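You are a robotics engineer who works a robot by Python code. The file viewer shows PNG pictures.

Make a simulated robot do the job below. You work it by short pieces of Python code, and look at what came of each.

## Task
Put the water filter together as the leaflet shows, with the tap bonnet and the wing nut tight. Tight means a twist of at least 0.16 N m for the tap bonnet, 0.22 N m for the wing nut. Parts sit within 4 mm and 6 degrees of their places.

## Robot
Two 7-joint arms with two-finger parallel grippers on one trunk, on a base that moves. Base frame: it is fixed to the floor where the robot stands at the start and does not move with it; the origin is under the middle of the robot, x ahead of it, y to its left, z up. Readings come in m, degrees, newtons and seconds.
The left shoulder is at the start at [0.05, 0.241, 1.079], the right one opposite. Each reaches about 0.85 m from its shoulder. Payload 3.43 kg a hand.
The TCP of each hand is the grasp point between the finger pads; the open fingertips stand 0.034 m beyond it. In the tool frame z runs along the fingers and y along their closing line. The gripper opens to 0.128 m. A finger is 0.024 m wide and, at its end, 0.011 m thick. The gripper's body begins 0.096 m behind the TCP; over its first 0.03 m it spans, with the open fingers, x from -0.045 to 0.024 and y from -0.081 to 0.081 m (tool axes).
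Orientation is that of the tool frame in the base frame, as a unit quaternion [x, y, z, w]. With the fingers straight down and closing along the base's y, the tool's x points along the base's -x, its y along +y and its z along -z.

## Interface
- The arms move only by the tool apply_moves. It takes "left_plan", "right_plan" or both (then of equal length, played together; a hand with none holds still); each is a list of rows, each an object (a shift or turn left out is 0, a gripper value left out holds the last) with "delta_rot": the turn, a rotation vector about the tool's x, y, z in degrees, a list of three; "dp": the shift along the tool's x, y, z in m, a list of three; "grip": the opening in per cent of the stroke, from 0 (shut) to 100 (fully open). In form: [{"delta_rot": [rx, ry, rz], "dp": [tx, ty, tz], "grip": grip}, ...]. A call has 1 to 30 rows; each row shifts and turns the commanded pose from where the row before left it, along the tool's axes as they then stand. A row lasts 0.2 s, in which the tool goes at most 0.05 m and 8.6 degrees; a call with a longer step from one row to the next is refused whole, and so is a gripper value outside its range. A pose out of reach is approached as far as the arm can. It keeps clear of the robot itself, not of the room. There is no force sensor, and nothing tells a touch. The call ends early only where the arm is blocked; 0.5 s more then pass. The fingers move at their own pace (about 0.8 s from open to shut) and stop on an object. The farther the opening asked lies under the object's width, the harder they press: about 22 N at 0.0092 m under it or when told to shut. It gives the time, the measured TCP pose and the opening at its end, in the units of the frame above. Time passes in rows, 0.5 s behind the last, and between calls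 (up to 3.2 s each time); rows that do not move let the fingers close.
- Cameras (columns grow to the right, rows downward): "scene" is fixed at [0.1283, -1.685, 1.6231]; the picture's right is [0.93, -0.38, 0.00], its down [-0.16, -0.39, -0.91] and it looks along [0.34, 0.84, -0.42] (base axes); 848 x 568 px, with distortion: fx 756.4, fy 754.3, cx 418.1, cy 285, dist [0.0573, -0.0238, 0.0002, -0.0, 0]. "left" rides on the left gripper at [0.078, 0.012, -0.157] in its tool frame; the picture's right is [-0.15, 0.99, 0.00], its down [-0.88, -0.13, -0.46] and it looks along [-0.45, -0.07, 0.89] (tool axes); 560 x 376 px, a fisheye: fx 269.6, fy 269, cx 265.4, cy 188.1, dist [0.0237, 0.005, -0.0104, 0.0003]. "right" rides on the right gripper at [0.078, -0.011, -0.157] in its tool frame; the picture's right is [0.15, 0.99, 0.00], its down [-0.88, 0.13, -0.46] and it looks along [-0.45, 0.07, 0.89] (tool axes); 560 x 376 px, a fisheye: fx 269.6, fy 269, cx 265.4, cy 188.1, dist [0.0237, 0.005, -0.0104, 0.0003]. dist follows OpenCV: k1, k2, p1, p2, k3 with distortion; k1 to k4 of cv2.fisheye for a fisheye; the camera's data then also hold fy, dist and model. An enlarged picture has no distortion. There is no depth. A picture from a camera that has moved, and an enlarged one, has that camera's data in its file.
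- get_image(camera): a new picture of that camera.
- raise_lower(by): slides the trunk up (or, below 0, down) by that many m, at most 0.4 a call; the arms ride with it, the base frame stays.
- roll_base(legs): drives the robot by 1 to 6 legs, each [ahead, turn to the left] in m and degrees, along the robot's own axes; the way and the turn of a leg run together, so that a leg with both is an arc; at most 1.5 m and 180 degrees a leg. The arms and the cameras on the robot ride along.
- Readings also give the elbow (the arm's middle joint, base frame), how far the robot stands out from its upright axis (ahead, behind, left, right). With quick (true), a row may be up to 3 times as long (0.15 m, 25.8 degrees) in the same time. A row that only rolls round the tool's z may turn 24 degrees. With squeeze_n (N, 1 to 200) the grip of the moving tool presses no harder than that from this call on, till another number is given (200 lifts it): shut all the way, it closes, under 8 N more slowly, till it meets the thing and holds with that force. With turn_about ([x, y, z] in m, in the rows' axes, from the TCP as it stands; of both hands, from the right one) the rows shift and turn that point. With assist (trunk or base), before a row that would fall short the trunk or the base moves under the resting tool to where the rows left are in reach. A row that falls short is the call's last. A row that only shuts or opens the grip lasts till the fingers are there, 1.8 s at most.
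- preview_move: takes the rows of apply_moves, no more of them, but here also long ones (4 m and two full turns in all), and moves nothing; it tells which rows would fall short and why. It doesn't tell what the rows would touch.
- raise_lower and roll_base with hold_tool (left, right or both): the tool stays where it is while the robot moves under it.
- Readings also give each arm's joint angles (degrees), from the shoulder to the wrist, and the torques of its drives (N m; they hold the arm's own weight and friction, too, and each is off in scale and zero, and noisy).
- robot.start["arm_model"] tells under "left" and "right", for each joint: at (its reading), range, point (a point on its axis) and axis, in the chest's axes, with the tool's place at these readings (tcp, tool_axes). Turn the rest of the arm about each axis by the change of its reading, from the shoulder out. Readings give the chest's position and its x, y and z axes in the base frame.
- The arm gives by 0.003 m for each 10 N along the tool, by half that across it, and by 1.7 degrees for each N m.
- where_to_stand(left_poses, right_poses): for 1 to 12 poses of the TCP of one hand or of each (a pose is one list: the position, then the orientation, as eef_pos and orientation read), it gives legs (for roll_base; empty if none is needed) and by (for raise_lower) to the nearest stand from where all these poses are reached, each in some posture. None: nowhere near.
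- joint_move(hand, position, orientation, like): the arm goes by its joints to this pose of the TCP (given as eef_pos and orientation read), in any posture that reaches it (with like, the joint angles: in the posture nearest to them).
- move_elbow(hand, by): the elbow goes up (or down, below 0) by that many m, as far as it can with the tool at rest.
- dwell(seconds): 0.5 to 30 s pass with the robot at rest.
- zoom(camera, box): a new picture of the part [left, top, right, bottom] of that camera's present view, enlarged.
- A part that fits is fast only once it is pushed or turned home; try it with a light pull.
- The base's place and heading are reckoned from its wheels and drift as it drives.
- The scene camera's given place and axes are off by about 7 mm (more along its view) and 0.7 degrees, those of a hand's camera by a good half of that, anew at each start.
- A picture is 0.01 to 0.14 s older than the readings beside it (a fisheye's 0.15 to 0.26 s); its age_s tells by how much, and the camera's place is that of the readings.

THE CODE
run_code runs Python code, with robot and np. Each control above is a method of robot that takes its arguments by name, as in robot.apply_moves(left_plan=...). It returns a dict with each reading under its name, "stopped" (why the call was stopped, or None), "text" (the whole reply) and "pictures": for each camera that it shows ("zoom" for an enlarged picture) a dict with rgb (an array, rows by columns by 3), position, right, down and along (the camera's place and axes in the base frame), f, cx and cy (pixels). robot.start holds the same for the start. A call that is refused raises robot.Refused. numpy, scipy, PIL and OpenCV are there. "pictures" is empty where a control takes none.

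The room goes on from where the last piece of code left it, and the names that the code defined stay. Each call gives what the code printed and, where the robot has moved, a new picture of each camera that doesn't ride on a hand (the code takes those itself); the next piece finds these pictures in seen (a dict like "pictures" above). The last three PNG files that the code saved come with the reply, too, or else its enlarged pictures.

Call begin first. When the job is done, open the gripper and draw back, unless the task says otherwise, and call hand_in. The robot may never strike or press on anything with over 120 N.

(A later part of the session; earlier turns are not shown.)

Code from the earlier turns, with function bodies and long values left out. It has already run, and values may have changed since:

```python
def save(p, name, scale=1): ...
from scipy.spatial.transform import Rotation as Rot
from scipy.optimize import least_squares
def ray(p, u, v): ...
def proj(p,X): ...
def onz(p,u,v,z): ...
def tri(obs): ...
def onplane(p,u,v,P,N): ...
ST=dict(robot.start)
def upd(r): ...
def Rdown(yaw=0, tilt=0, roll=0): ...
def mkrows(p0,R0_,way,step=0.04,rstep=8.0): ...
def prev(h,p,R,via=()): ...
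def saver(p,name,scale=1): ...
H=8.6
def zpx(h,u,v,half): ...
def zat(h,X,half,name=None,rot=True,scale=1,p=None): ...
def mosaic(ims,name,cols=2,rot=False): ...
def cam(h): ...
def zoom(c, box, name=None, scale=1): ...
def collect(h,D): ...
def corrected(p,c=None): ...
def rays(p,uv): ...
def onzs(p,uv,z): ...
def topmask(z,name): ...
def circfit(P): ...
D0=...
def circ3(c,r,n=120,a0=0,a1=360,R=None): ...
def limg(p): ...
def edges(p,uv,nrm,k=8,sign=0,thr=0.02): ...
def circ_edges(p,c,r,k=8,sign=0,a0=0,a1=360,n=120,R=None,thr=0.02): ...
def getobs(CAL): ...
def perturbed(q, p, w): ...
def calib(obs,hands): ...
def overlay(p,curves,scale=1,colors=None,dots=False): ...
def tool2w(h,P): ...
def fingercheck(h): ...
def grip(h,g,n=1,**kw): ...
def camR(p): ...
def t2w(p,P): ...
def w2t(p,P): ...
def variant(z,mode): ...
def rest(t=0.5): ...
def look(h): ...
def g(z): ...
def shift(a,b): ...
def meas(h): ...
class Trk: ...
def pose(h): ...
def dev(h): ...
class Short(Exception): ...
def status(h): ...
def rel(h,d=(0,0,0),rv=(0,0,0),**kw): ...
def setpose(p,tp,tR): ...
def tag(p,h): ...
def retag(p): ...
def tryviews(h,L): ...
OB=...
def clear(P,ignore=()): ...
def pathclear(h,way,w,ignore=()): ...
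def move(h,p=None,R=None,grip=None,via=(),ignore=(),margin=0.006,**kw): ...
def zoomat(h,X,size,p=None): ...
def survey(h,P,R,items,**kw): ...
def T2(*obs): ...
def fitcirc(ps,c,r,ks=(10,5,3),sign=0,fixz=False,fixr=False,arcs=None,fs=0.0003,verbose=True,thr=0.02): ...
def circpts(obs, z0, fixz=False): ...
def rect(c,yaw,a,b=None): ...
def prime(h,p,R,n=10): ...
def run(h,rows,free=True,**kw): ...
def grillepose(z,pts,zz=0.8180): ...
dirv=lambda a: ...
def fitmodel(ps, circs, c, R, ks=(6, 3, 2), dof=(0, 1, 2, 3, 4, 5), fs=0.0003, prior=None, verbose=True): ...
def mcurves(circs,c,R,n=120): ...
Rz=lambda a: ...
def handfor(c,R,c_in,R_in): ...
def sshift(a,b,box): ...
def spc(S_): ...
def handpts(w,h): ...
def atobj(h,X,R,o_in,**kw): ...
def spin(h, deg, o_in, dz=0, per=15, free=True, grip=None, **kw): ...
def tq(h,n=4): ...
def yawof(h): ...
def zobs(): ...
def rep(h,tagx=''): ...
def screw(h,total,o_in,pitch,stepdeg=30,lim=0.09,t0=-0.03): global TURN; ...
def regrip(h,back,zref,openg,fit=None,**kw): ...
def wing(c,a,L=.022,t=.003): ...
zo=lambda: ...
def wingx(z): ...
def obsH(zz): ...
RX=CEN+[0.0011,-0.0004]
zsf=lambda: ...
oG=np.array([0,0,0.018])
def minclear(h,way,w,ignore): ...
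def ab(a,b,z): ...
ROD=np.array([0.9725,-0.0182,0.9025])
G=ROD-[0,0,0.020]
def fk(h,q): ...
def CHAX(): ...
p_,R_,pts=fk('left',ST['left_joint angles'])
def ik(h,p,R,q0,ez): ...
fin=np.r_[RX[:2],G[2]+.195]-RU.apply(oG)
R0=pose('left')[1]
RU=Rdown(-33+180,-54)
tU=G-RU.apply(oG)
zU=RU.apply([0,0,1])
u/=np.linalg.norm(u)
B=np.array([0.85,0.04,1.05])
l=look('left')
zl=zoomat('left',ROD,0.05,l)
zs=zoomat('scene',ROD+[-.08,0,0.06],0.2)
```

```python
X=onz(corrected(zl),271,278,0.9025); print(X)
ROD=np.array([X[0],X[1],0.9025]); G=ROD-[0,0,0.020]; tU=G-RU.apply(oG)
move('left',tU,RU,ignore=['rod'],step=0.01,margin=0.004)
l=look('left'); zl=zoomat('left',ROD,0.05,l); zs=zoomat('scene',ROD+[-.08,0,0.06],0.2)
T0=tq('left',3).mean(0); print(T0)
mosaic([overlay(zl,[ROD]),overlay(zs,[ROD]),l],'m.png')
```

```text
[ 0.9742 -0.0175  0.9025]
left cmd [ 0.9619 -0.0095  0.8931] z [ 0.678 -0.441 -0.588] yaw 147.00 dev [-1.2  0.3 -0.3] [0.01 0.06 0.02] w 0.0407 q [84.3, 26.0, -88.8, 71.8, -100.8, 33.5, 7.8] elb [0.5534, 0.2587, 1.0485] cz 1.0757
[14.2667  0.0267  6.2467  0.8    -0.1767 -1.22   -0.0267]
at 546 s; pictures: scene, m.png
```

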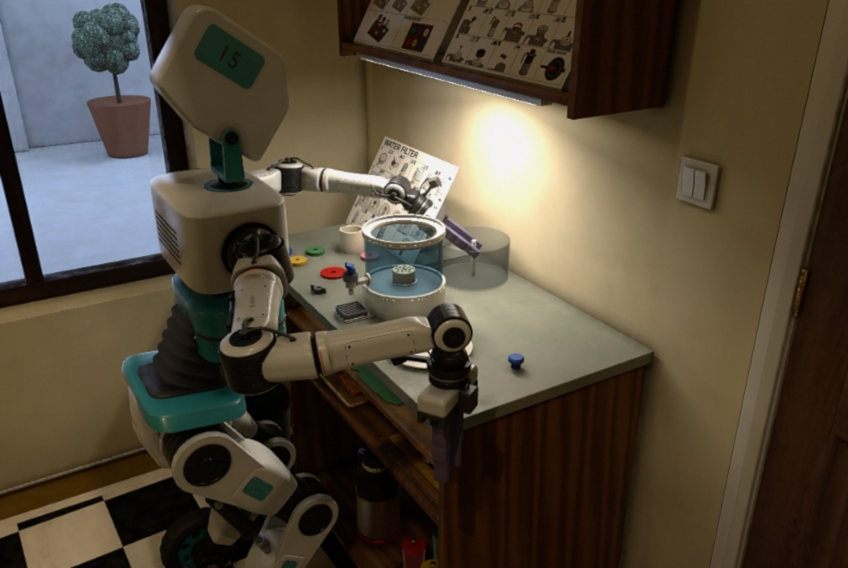

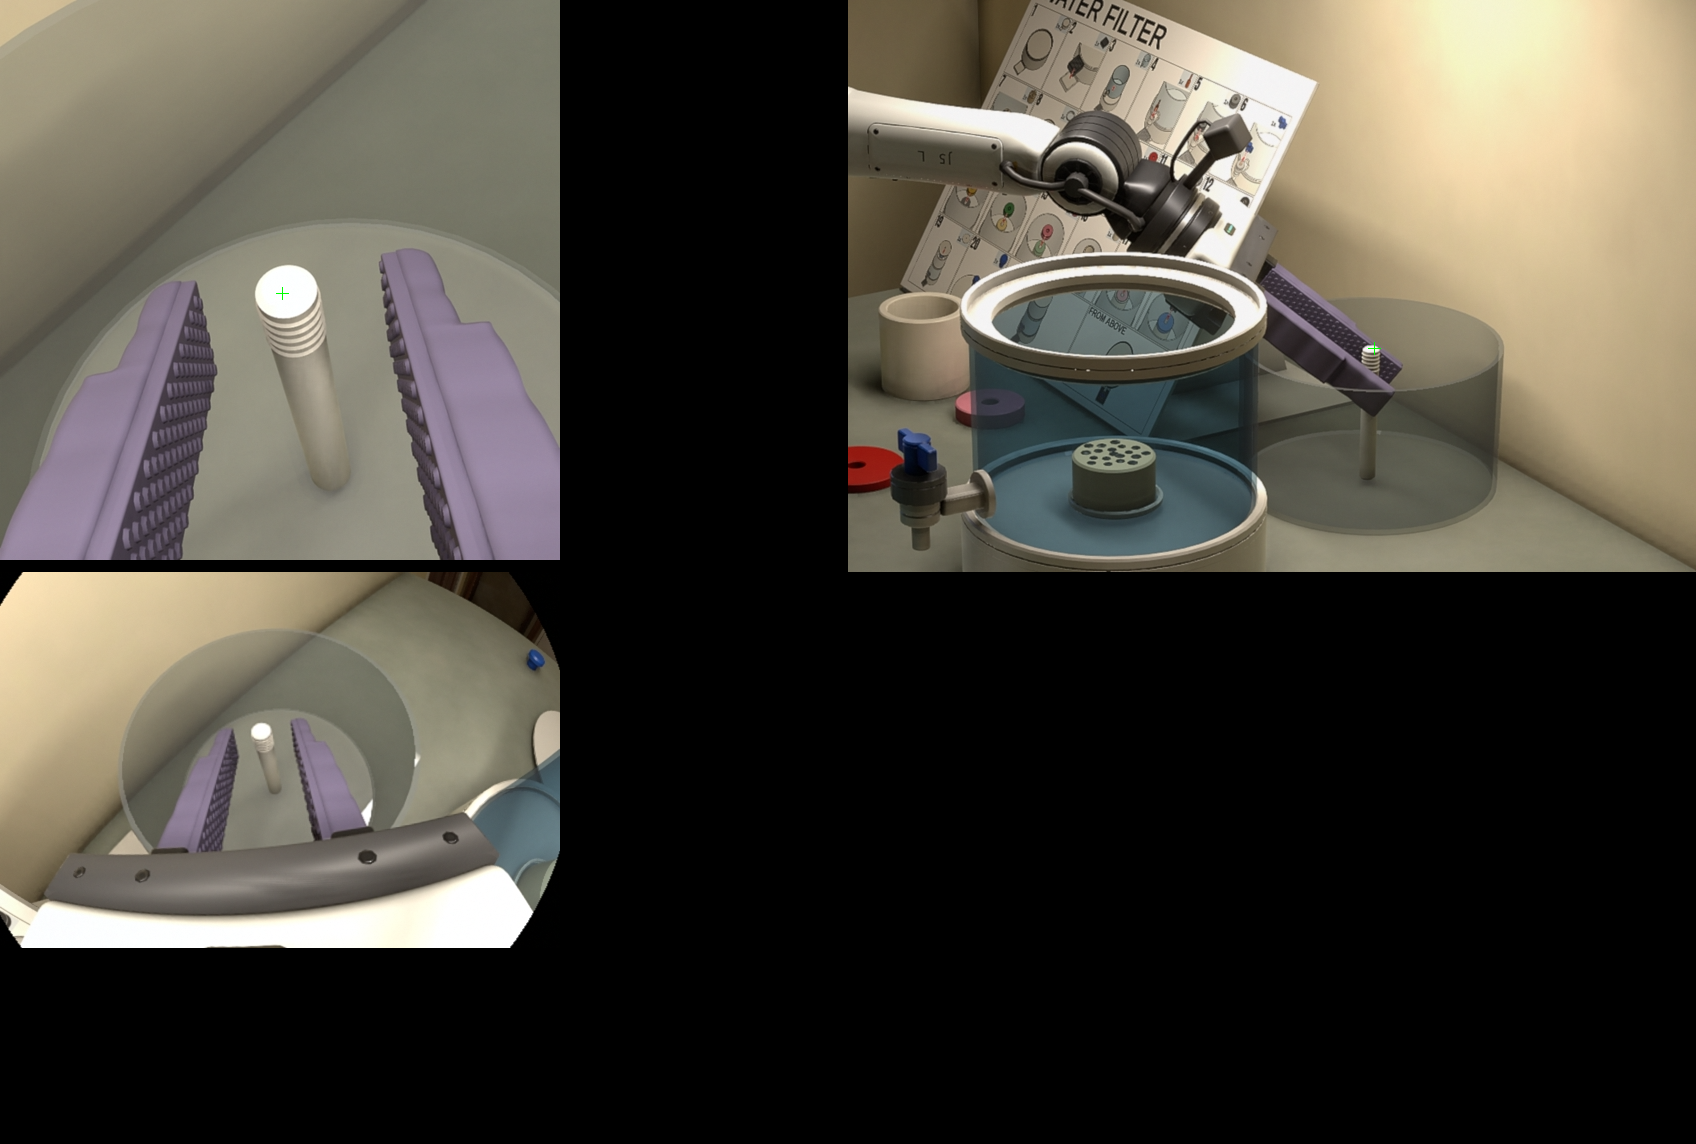

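```python
robot.apply_moves(left_plan=[{'grip':g_} for g_ in (24,18,14,11,8,5)])
print(grip('left',0,2),dev('left'))
UBOX=[60,20,470,300]
u0=zoom('left',[100,30,440,370])
OB.pop('upper'); OB.pop('rod')
rel('left',[0,0,0.02]+0.004*u,step=0.007,margin=0.004)
rest(); u1=zoom('left',[100,30,440,370]); zs=zoomat('scene',ROD+[-.02,0,-0.03],0.12)
print(tq('left',2).mean(0)-T0)
mosaic([u0,u1],'m.png'); save(zs,'s2.png')
```

```text
0.0113 (array([ 0.4,  0. , -1.4]), array([0.01, 0.06, 0.26]))
left cmd [ 0.9582 -0.0109  0.9131] z [ 0.678 -0.441 -0.588] yaw 147.00 dev [ 0.1 -0.9  0.5] [0.01 0.06 0.02] w 0.0113 q [86.3, 26.6, -88.1, 73.5, -100.6, 35.8, 9.1] elb [0.55, 0.264, 1.0587] cz 1.0757
[ 1.9833 -0.3317  1.7833  0.03   -0.1283 -0.84   -0.0033]
at 552 s; pictures: scene, m.png, s2.png
```

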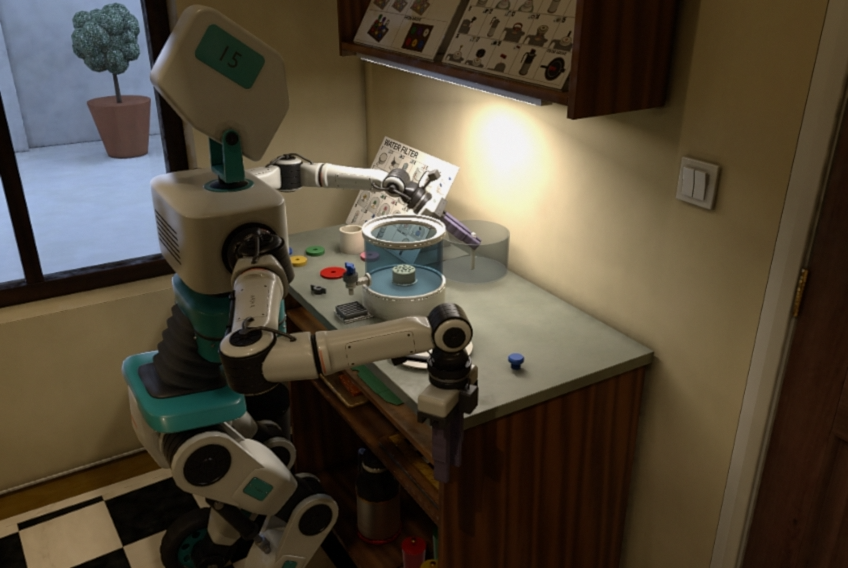

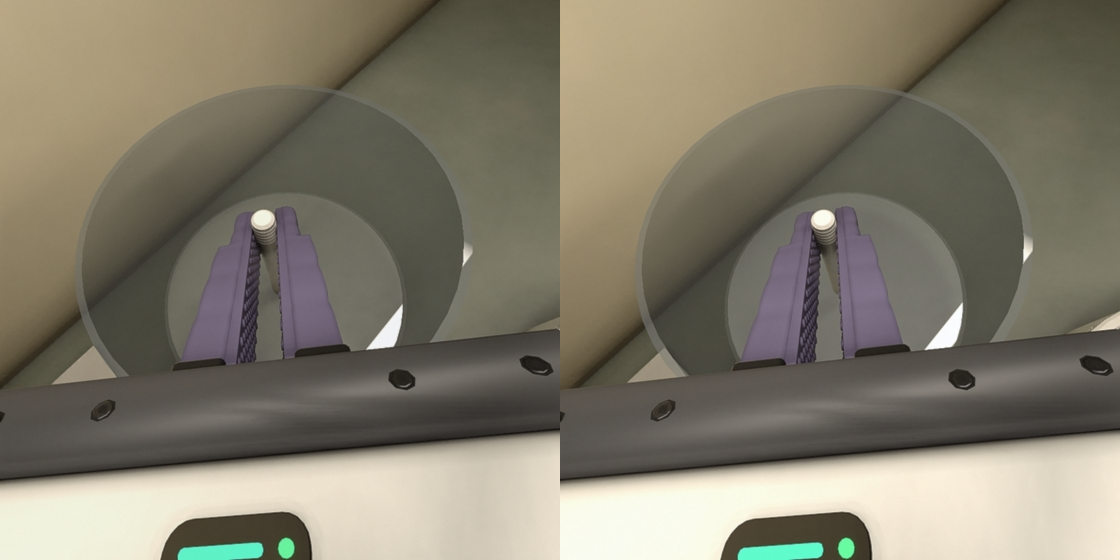

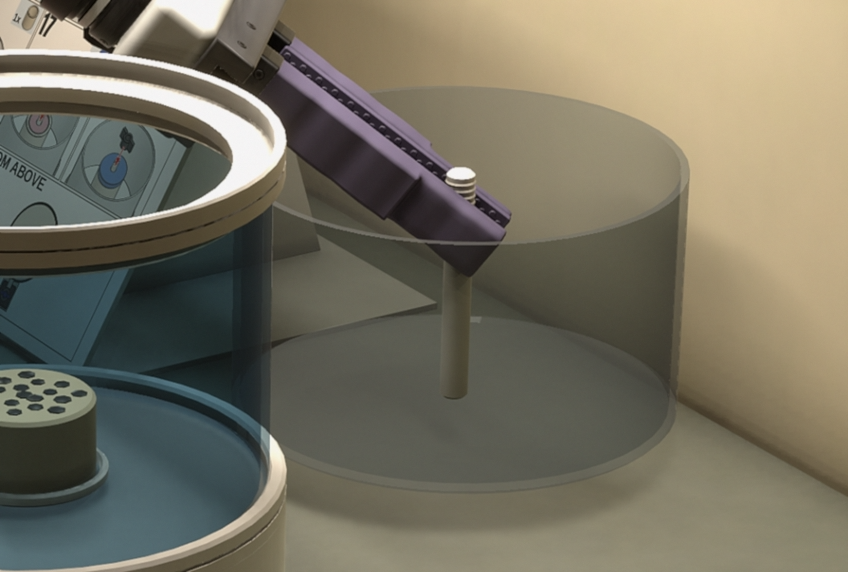

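```python
u=np.r_[RX[:2]-G[:2],0]; u/=np.linalg.norm(u)
move('left',tU+0.033*u+[0,0,0.17],RU,via=[(tU+0.008*u+[0,0,0.07],RU),(tU+0.03*u+[0,0,.14],RU)],step=0.018,margin=0.004)
s=look('scene'); zs=zoomat('scene',[0.84,0,1.15],0.22,s); save(zs,'s2.png')
p,R=pose('left'); print(clear(p+R.apply(handpts(0.012,'left')))['cabinet'])
```

```text
left cmd [ 0.9309 -0.0207  1.0631] z [ 0.678 -0.441 -0.588] yaw 147.00 dev [-0.5 -0.8  0.8] [0.01 0.07 0.02] w 0.0113 q [101.2, 27.3, -83.4, 77.4, -93.0, 50.5, 12.4] elb [0.5408, 0.2671, 1.1257] cz 1.0723
0.040670644537387446
at 554 s; pictures: scene, s2.png
```

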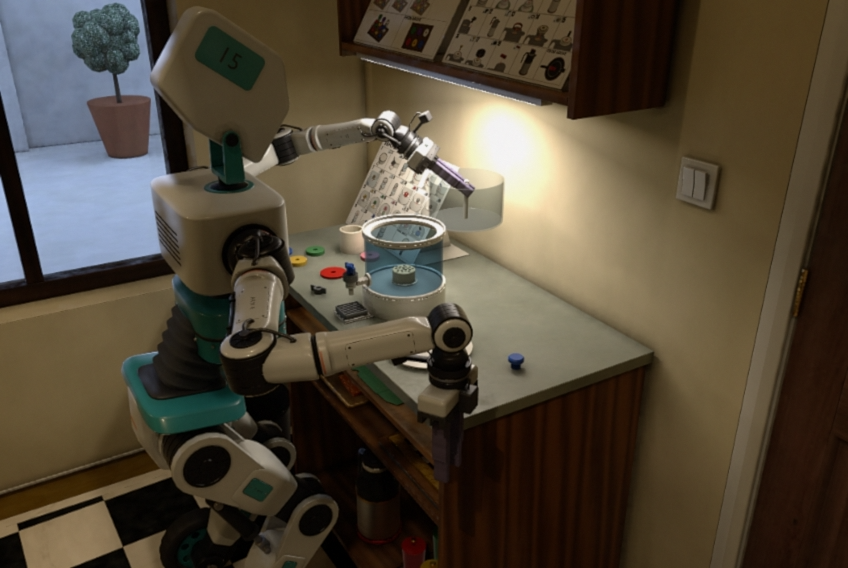

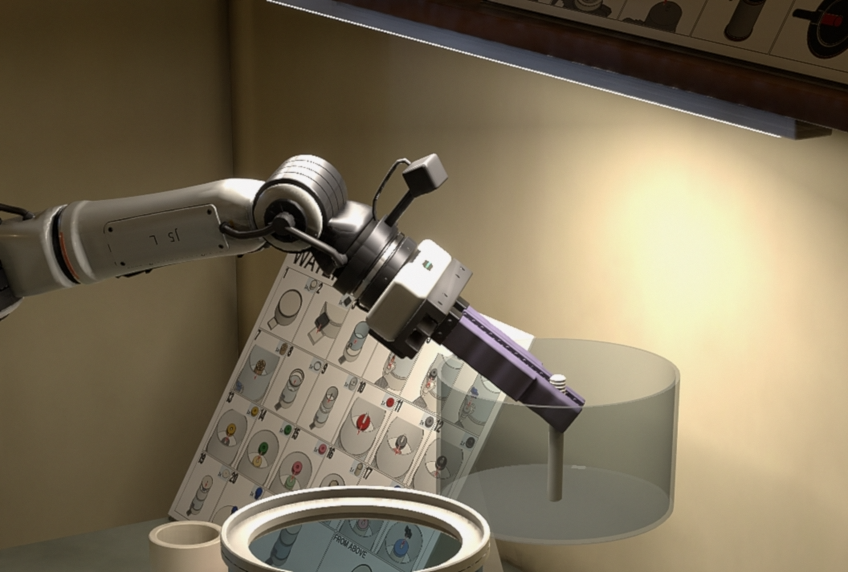

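```python
move('left',tU+0.036*u+[0,0,0.211],RU,step=0.015,margin=0.002)
s=look('scene'); zs=zoomat('scene',[0.84,-0.07,1.01],0.06,s); save(zs,'s1.png')
TU=np.array([0.7417,-0.1007,G[2]+0.214])
atobj('left',TU,RU,oG,step=0.02,margin=0.002)
l=look('left'); u2=zoom('left',[100,30,440,370]); zs=zoomat('scene',[0.742,-0.1,1.03],0.09)
mosaic([u2,zs],'m.png')
```

```text
left cmd [ 0.928  -0.0218  1.1041] z [ 0.678 -0.441 -0.588] yaw 147.00 dev [-1.1 -0.9  0.2] [0.08 0.15 0.15] w 0.0113 q [104.1, 26.2, -81.6, 75.1, -90.6, 54.2, 11.3] elb [0.5417, 0.2599, 1.1493] cz 1.0787
left cmd [ 0.7295 -0.0928  1.1071] z [ 0.678 -0.441 -0.588] yaw 147.00 dev [-0.6  0.6  0.6] [0.14 0.13 0.05] w 0.0113 q [114.0, 35.4, -81.1, 119.9, -102.6, 63.1, 53.8] elb [0.5007, 0.2972, 1.1893] cz 1.0789
at 559 s; pictures: scene, s1.png, m.png
```

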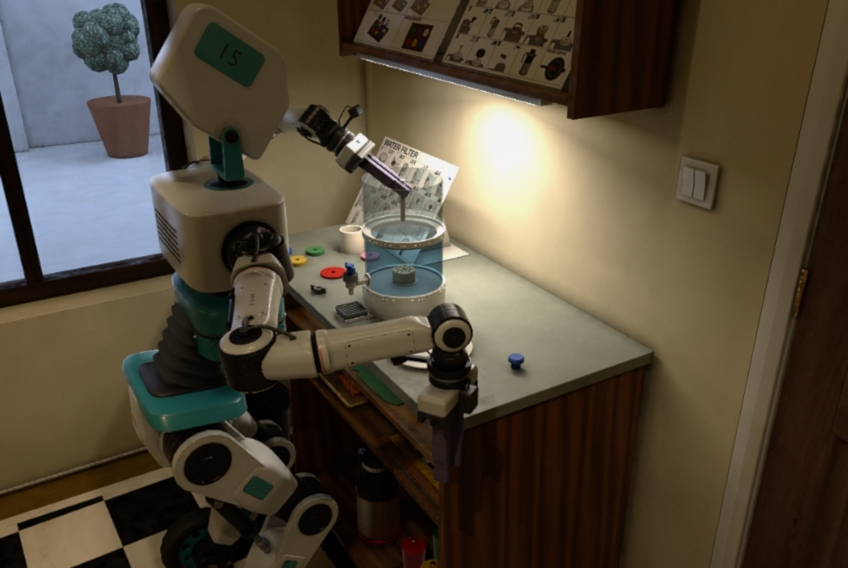

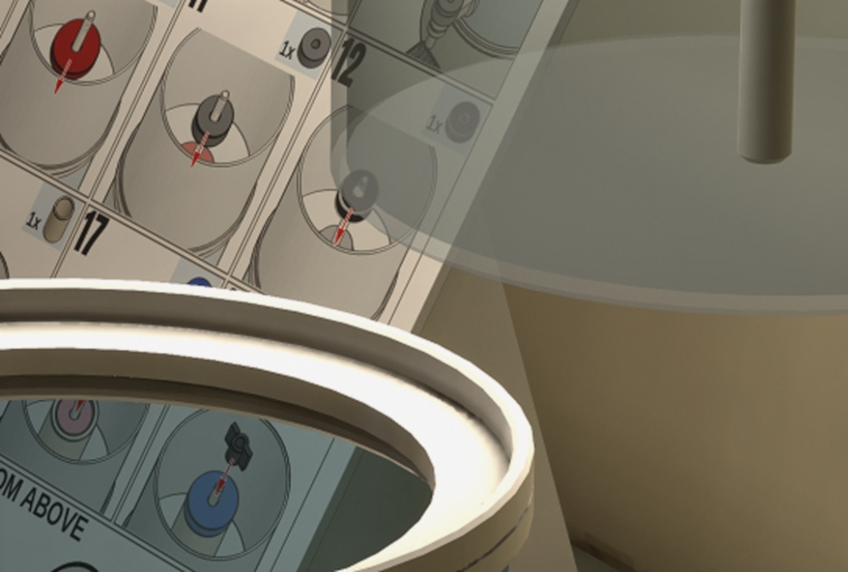

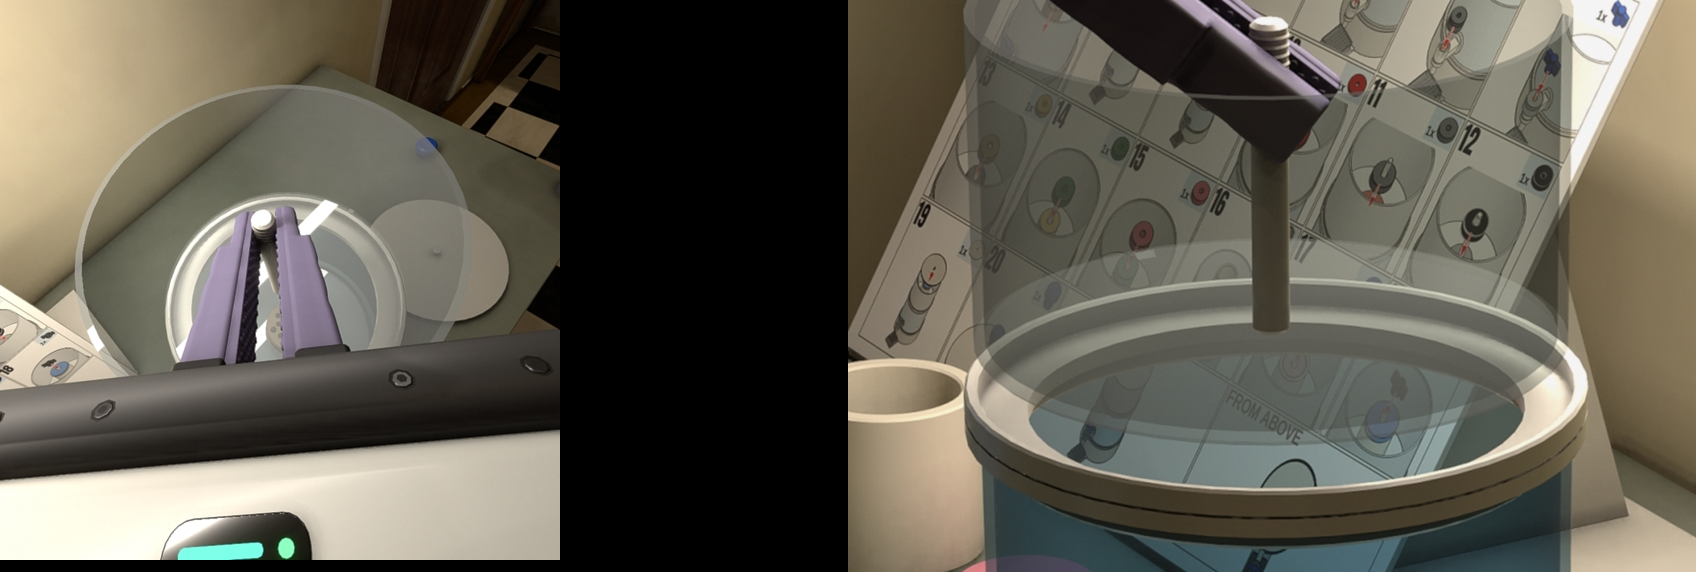

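```python
SR=np.array([0.93,-0.37,0]); SF=np.array([0.37,0.93,0])
TU=TU+0.0015*SR; TU[2]=G[2]+0.204
atobj('left',TU,RU,oG,step=0.006)
l=look('left'); u2=zoom('left',[170,120,390,340]); zs=zoomat('scene',[0.742,-0.1,1.00],0.075)
mosaic([u2,zs],'m.png')
a=zoom('left',[175,170,245,260]); b=zoom('left',[240,120,320,180]); c=zoom('left',[330,170,400,260])
mosaic([a,b,c],'m2.png',3)
```

```text
left cmd [ 0.7309 -0.0933  1.0971] z [ 0.678 -0.441 -0.588] yaw 147.00 dev [ 0.1  0.5 -0.3] [0.13 0.29 0.16] w 0.0113 q [112.8, 35.4, -81.8, 120.5, -104.5, 62.6, 54.5] elb [0.5021, 0.2926, 1.1838] cz 1.0789
at 560 s; pictures: scene, m.png, m2.png
```

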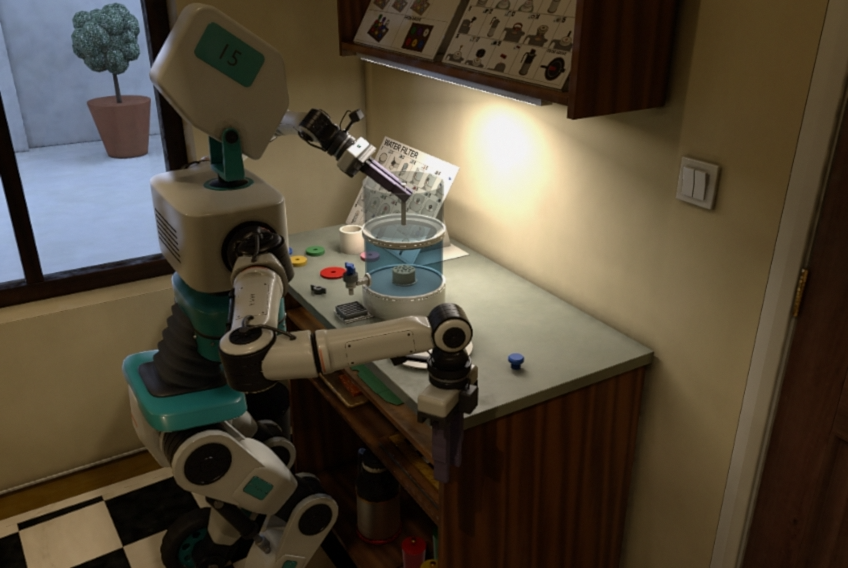

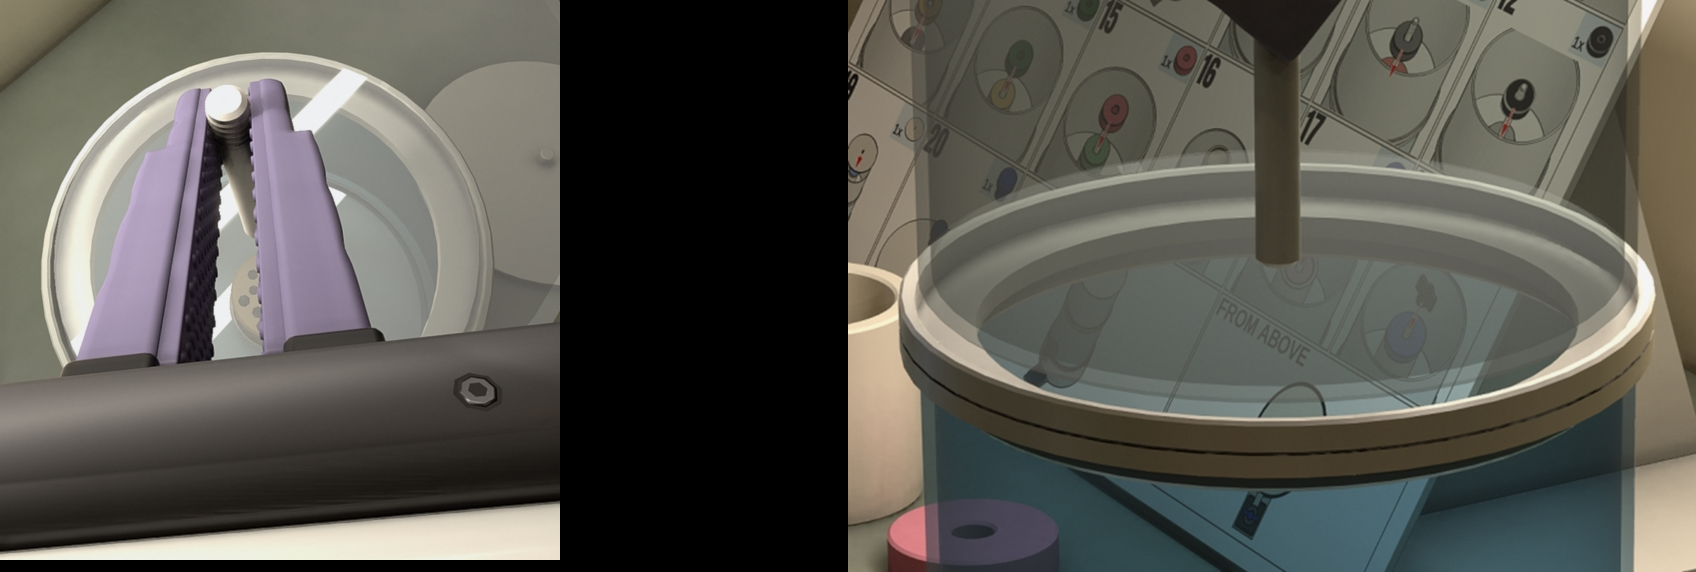

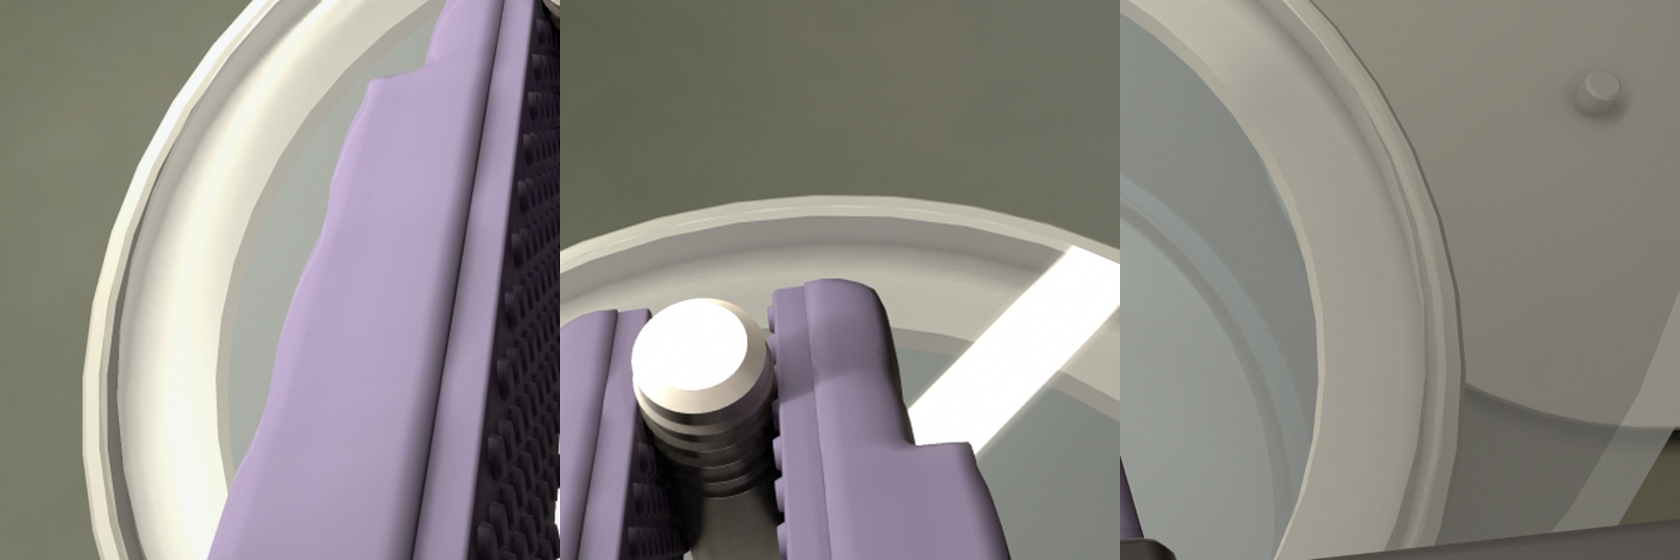

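```python
T0=tq('left',2).mean(0); print(T0)
for dz in (0.200,0.196,0.193,0.191,0.1895):
    TU[2]=G[2]+dz
    atobj('left',TU,RU,oG,free=False,quiet=True)
    t=tq('left',2).mean(0)-T0; print(dz,t.round(2),*dev('left'))
    if t[0]<-1.5: break
u2=zoom('left',[170,120,390,340]); zs=zoomat('scene',[0.742,-0.1,1.03],0.09)
mosaic([u2,zs],'m.png')
```

```text
[10.99   0.35   7.035 -4.98  -1.75  -1.31  -0.025]
0.2 [-0.08 -0.66  0.12  0.1   0.    0.04  0.01] [ 0.6 -0.4  0.2] [0.1  0.2  0.18]
0.196 [0.03 0.11 0.06 0.29 0.   0.04 0.01] [-0.5 -0.4  0.1] [0.09 0.15 0.15]
0.193 [-0.1  -0.6   0.02  0.27  0.02  0.04 -0.01] [-0.8  0.4  0.4] [0.09 0.15 0.15]
0.191 [-1.18 -0.09 -1.57  1.22  0.7   0.52 -0.  ] [-0.9 -0.5  1.3] [-0.05  0.03  0.09]
0.1895 [-2.65 -1.17 -3.19  2.51  1.54  1.01 -0.01] [-0.4  0.3  3.2] [-0.05  0.03  0.09]
at 569 s; pictures: scene, m.png
```

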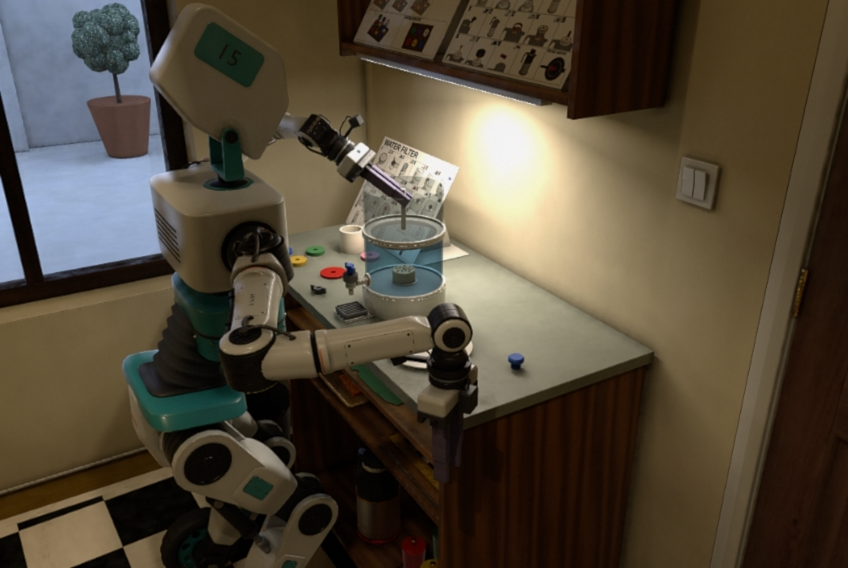

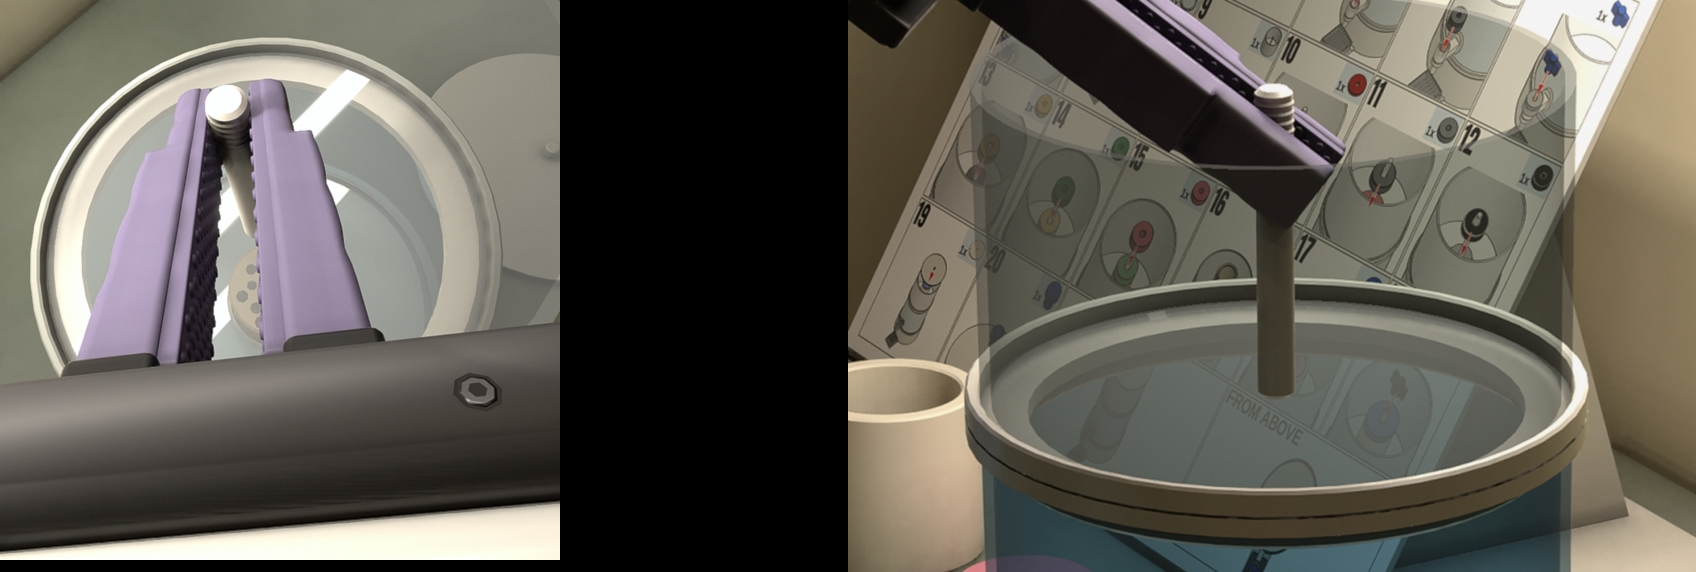

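```python
TU[2]=G[2]+0.1915; atobj('left',TU,RU,oG,free=False,quiet=True)
robot.apply_moves(left_plan=[{'grip':g_} for g_ in (5,9,14,20,30)]); grip('left',32)
ROD=np.array([TU[0],TU[1],1.0945])
OB['upper']=[ROD[0],ROD[1],0.096,0.992,1.102,0.090]; OB['rod']=[ROD[0],ROD[1],0.006,0.99,1.096,0]
p,R=pose('left')
move('left',p+[0,0,0.06],RU,step=0.015,ignore=['rod'],free=False)
s=look('scene'); zs=zoomat('scene',[0.742,-0.1,1.04],0.10,s); u2=zoom('left',[140,110,400,370])
mosaic([u2,overlay(zs,[ROD,circ3([ROD[0],ROD[1],1.099],0.0945)])],'m.png')
```

```text
left cmd [ 0.7309 -0.0933  1.1446] z [ 0.678 -0.441 -0.588] yaw 147.00 dev [-0.2  0.2  0.3] [0.06 0.05 0.17] w 0.0412 q [117.5, 33.9, -78.5, 114.8, -96.5, 65.5, 49.7] elb [0.4978, 0.2917, 1.2046] cz 1.0767
at 574 s; pictures: scene, m.png
```

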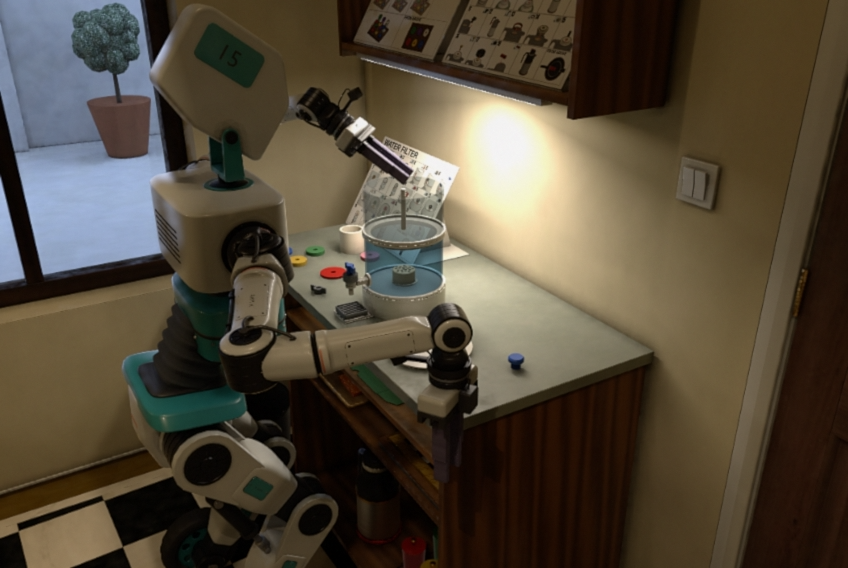

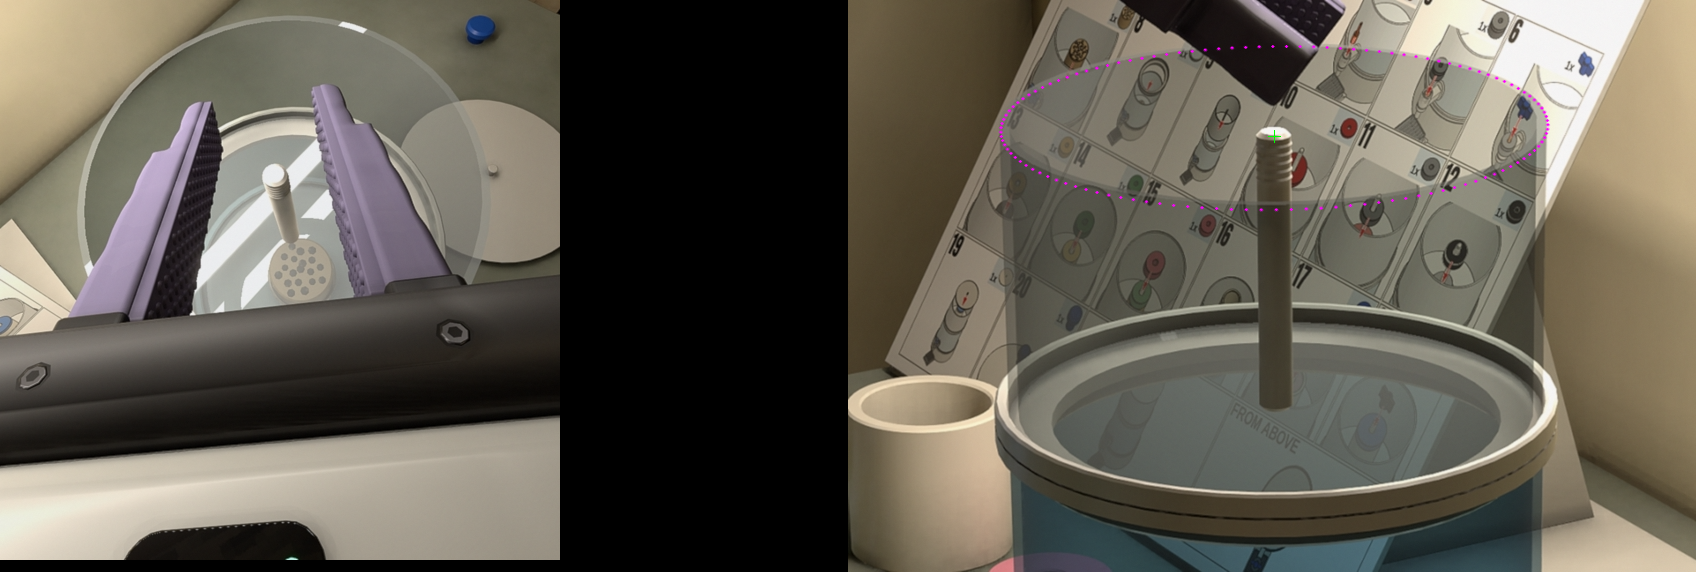

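```python
move('left',[0.66,0.17,0.98],Rdown(H),via=[(np.array([0.72,0.10,1.15]),Rdown(147,-45)),(np.array([0.68,0.17,1.03]),Rdown(130,-10)),(np.array([0.66,0.17,0.99]),Rdown(70))],grip=75)
for tz in (1.14,):
    print(prev('left',np.r_[ROD[:2],tz],Rdown(H),via=[(np.array([0.66,0.17,tz]),Rdown(H))]))
print(robot.where_to_stand(left_poses=[list(np.r_[ROD[:2],1.15,Rdown(H).as_quat()]),list(np.r_[0.53,0.347,0.835,Rdown(H).as_quat()]),list(np.r_[0.758,0.2076,0.835,Rdown(H).as_quat()])])['text'])
```

```text
left cmd [0.66 0.17 0.98] z [ 0. -0. -1.] yaw 8.60 dev [-1.1  0.1 -0.4] [-0.11 -0.01 -0.34] w 0.0959 q [104.5, 53.0, -82.9, 104.8, -76.3, 105.5, -126.3] elb [0.4422, 0.3625, 1.1339] cz 1.0767
every row is in reach
legs: [[-0.075, 0.0], [0.0, -30.0]]
by: 0.1
at 579 s; pictures: scene
```

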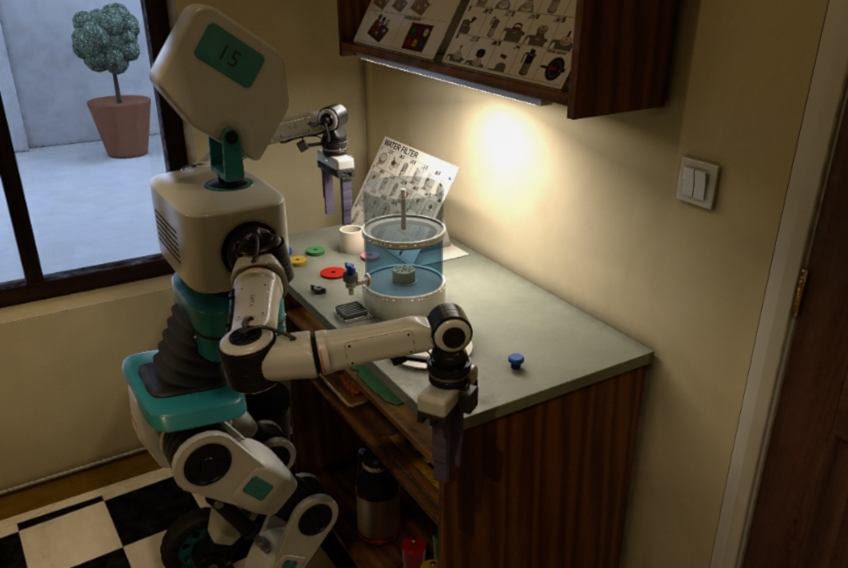

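```python
pl,Rl=pose('left'); pr,Rr_=pose('right'); c0=ST['chest position'][2]
r=upd(robot.raise_lower(by=0.10)); print(r['text'][:600])
print(ST['chest position'][2]-c0, meas('left')[0]-pl, meas('right')[0]-pr)
```

```text
time: 580.9
left_eef_pos: [0.6591, 0.1705, 1.0799]
left_orientation: [-0.075, 0.997, -0.001, 0.001]
left_width: 0.0959
left_joint angles: [105.6, 53.0, -84.3, 104.7, -75.9, 104.9, -126.1]
left_joint torques: [10.35, -2.64, 5.53, -2.11, 0.0, -0.09, -0.05]
left_elbow: [0.4432, 0.3597, 1.2329]
right_eef_pos: [0.5604, -0.7592, 0.9502]
right_orientation: [0.421, 0.907, -0.001, 0.001]
right_width: 0.0365
right_joint angles: [100.4, 119.0, -92.7, 97.7, -94.3, 96.8, -142.9]
right_joint torques: [-0.8, -2.65, 5.6, 0.58, 0.05, -0.05, -0.12]
right_elbow: [0.2731, -0.6755, 1.1515]
trunk travel left (down,
0.09949999999999992 [-0.0009  0.0005  0.0999] [0.0004 0.0008 0.1001]
at 581 s; pictures: scene
```

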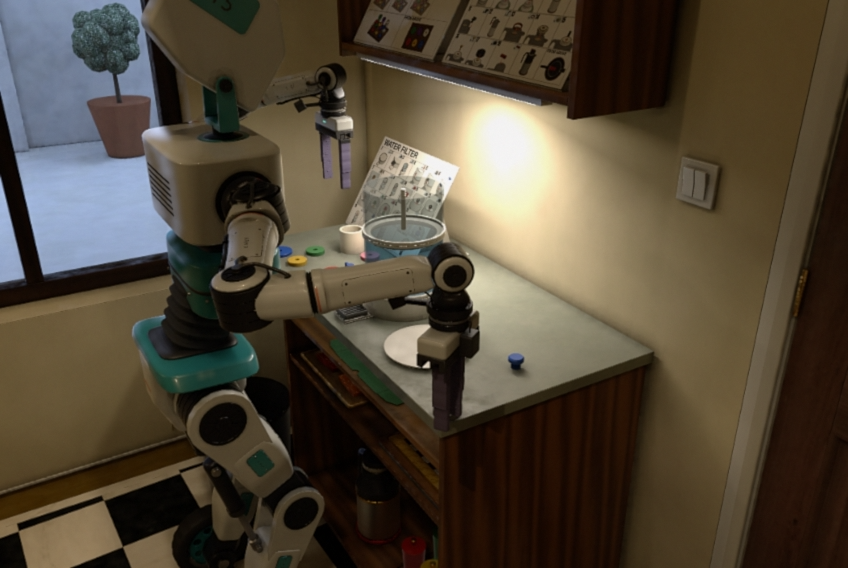

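```python
prime('left',pl+[0,0,0.1],Rl,3); prime('right',pr+[0,0,0.1],Rr_,3)
RH=Rdown(H)
move('left',np.r_[ROD[:2],1.135],RH,via=[(np.array([0.68,0.12,1.15]),RH),(np.r_[ROD[:2],1.15],RH)],ignore=['rod'],grip=45)
l=look('left'); zl=zoomat('left',ROD,0.05,l); zs=zoomat('scene',ROD+[0,0,0.01],0.05)
p,R=pose('left'); tips=[p+R.apply([[x,sg*ST['left_width']/2,0.034] for x in(-.012,.012)]) for sg in(-1,1)]
mosaic([overlay(zl,[ROD]+tips),overlay(zs,[ROD]+tips),l],'m.png')
```

```text
left cmd [ 0.7424 -0.1013  1.1347] z [ 0.001  0.    -1.   ] yaw 8.55 dev [-2.3  0.1 -1. ] [-0.11 -0.09  0.05] w 0.058 q [116.2, 2.3, -92.8, 66.0, -65.2, 98.9, -115.1] elb [0.5615, 0.1356, 1.313] cz 1.179
at 584 s; pictures: scene, m.png
```

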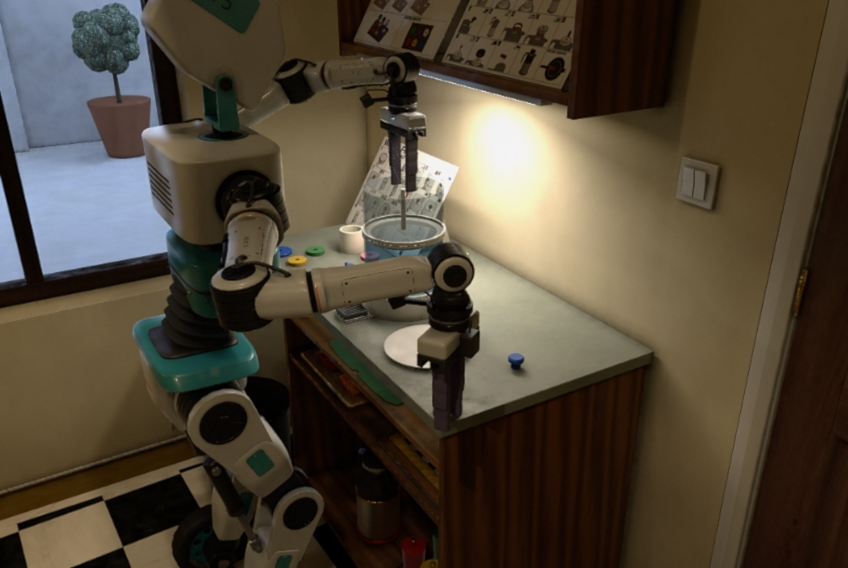

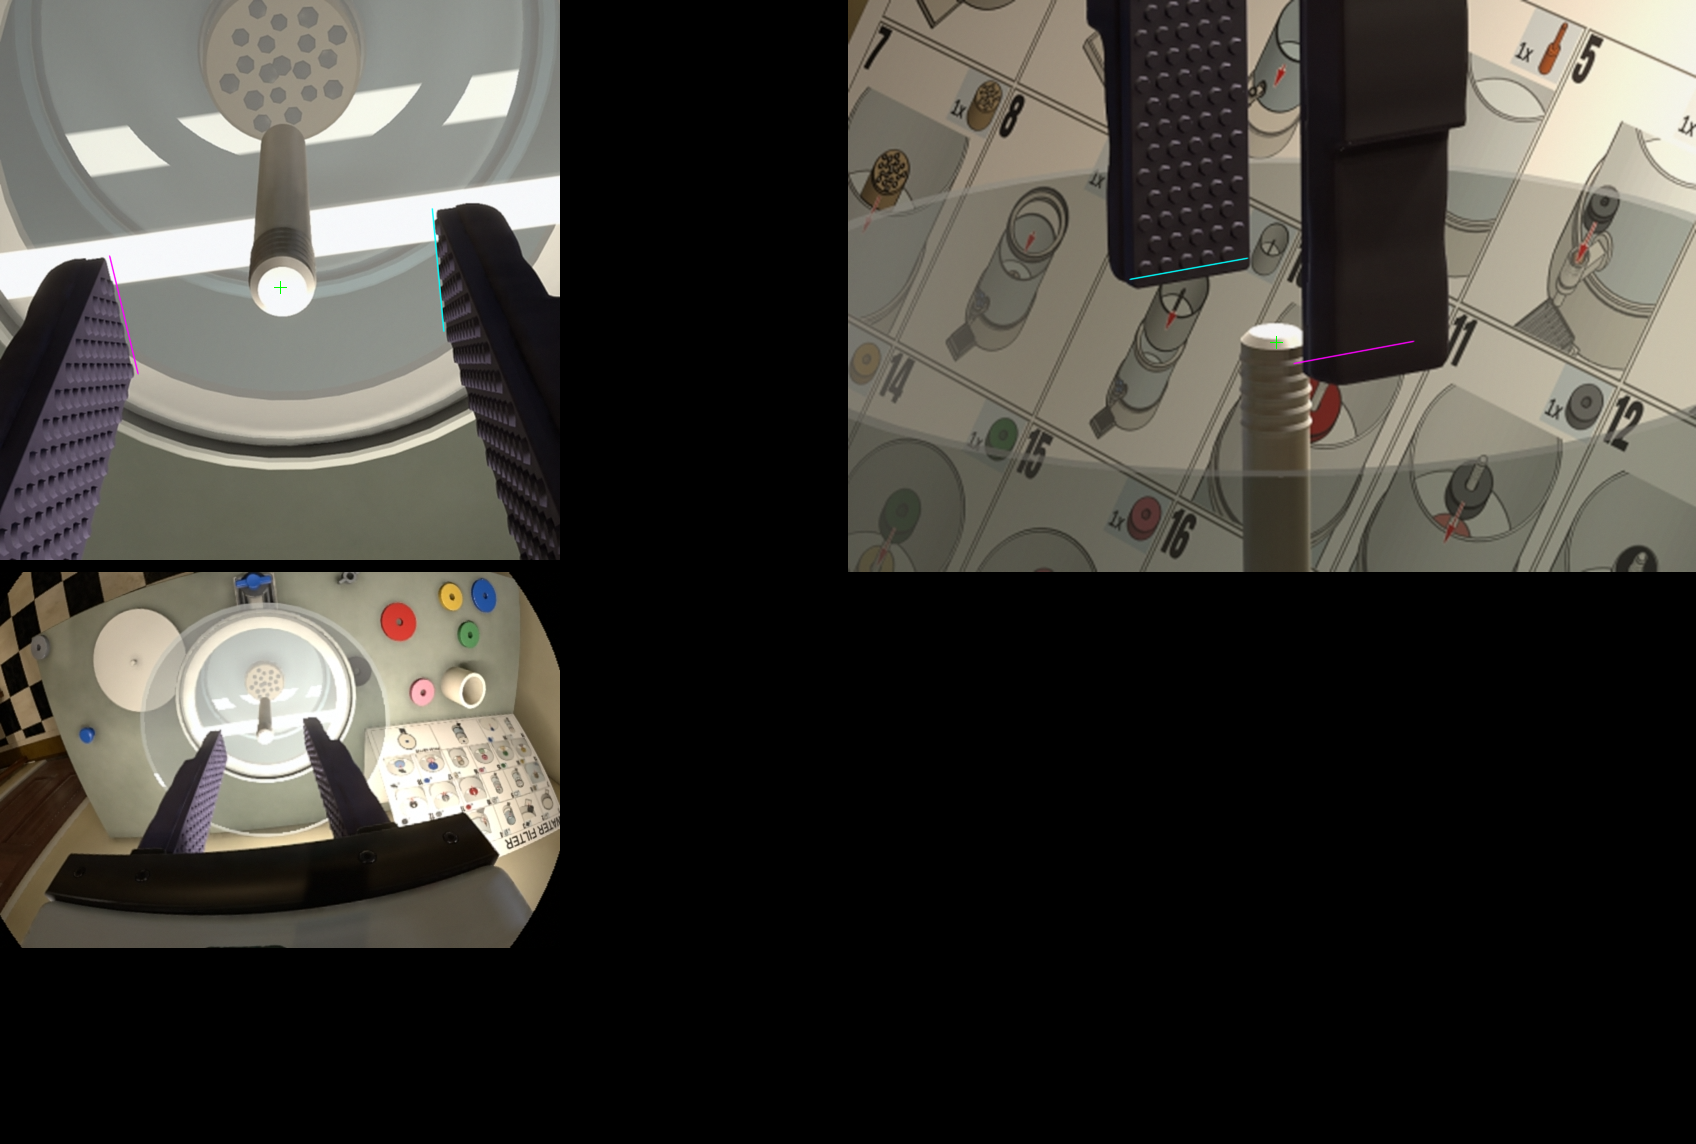

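```python
X,e=T2((zl,282,291),(zs,427,333)); print(X,e, w2t(zl,X), pose('left')[0])
RODL=X.copy(); ROD_T=w2t(zl,X); ZLREF=zl; PREF=pose('left')[0]
print(D0)
def overpart(h,xy,z=0.89,yaw=H,g=None,via=()):
    move(h,np.r_[xy[:2],z],Rdown(yaw),via=via,grip=g)
overpart('left',D0['red'],0.875,via=[(np.r_[ROD[:2],1.155],RH),(np.array([0.63,0.12,1.155]),RH)],g=78)
l=look('left'); zl=zoomat('left',D0['red'][:3],0.055,l)
c=fitcirc([zl],D0['red'][:3],D0['red'][3],fixz=True)
mosaic([overlay(zl,[circ3(c[:3],c[3]),c[:3]]),l],'m.png')
```

```text
[ 0.7431 -0.1009  1.0961] [0.0001, 0.0001] [-0.0013  0.0003  0.0385] [ 0.7419 -0.1014  1.1347]
{'red': (np.float64(0.6297399927254932), np.float64(0.13996599967431816), np.float64(0.8076225886779084), np.float64(0.03569025956301696)), 'yellow': (np.float64(0.5588159491749656), np.float64(0.2523391997882299), np.float64(0.81188322779739), np.float64(0.026948094093444386)), 'green': (np.float64(0.6257449530622381), np.float64(0.3071827550974191), np.float64(0.8121456464641459), np.float64(0.026869638462502572)), 'pink': (np.float64(0.7580269358390563), np.float64(0.20763928488437164), np.float64(0.8119953258247411), np.float64(0.026940152438364975)), 'blue': (np.float64(0.5314057355549002), np.float64(0.34692233650803156), np.float64(0.8080899759836442), np.float64(0.03592325736734071))}
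left cmd [0.63   0.14   0.8752] z [ 0. -0. -1.] yaw 8.60 dev [0.4 0.3 1.3] [-0.21 -0.11  0.01] w 0.0994 q [94.3, 54.0, -108.2, 116.8, -94.4, 75.6, -117.2] elb [0.4463, 0.3642, 1.1852] cz 1.1787
circle [0.6293 0.1389 0.8076 0.0354] n [118] inl 0.87 med mm 0.11
at 588 s; pictures: scene, m.png
```

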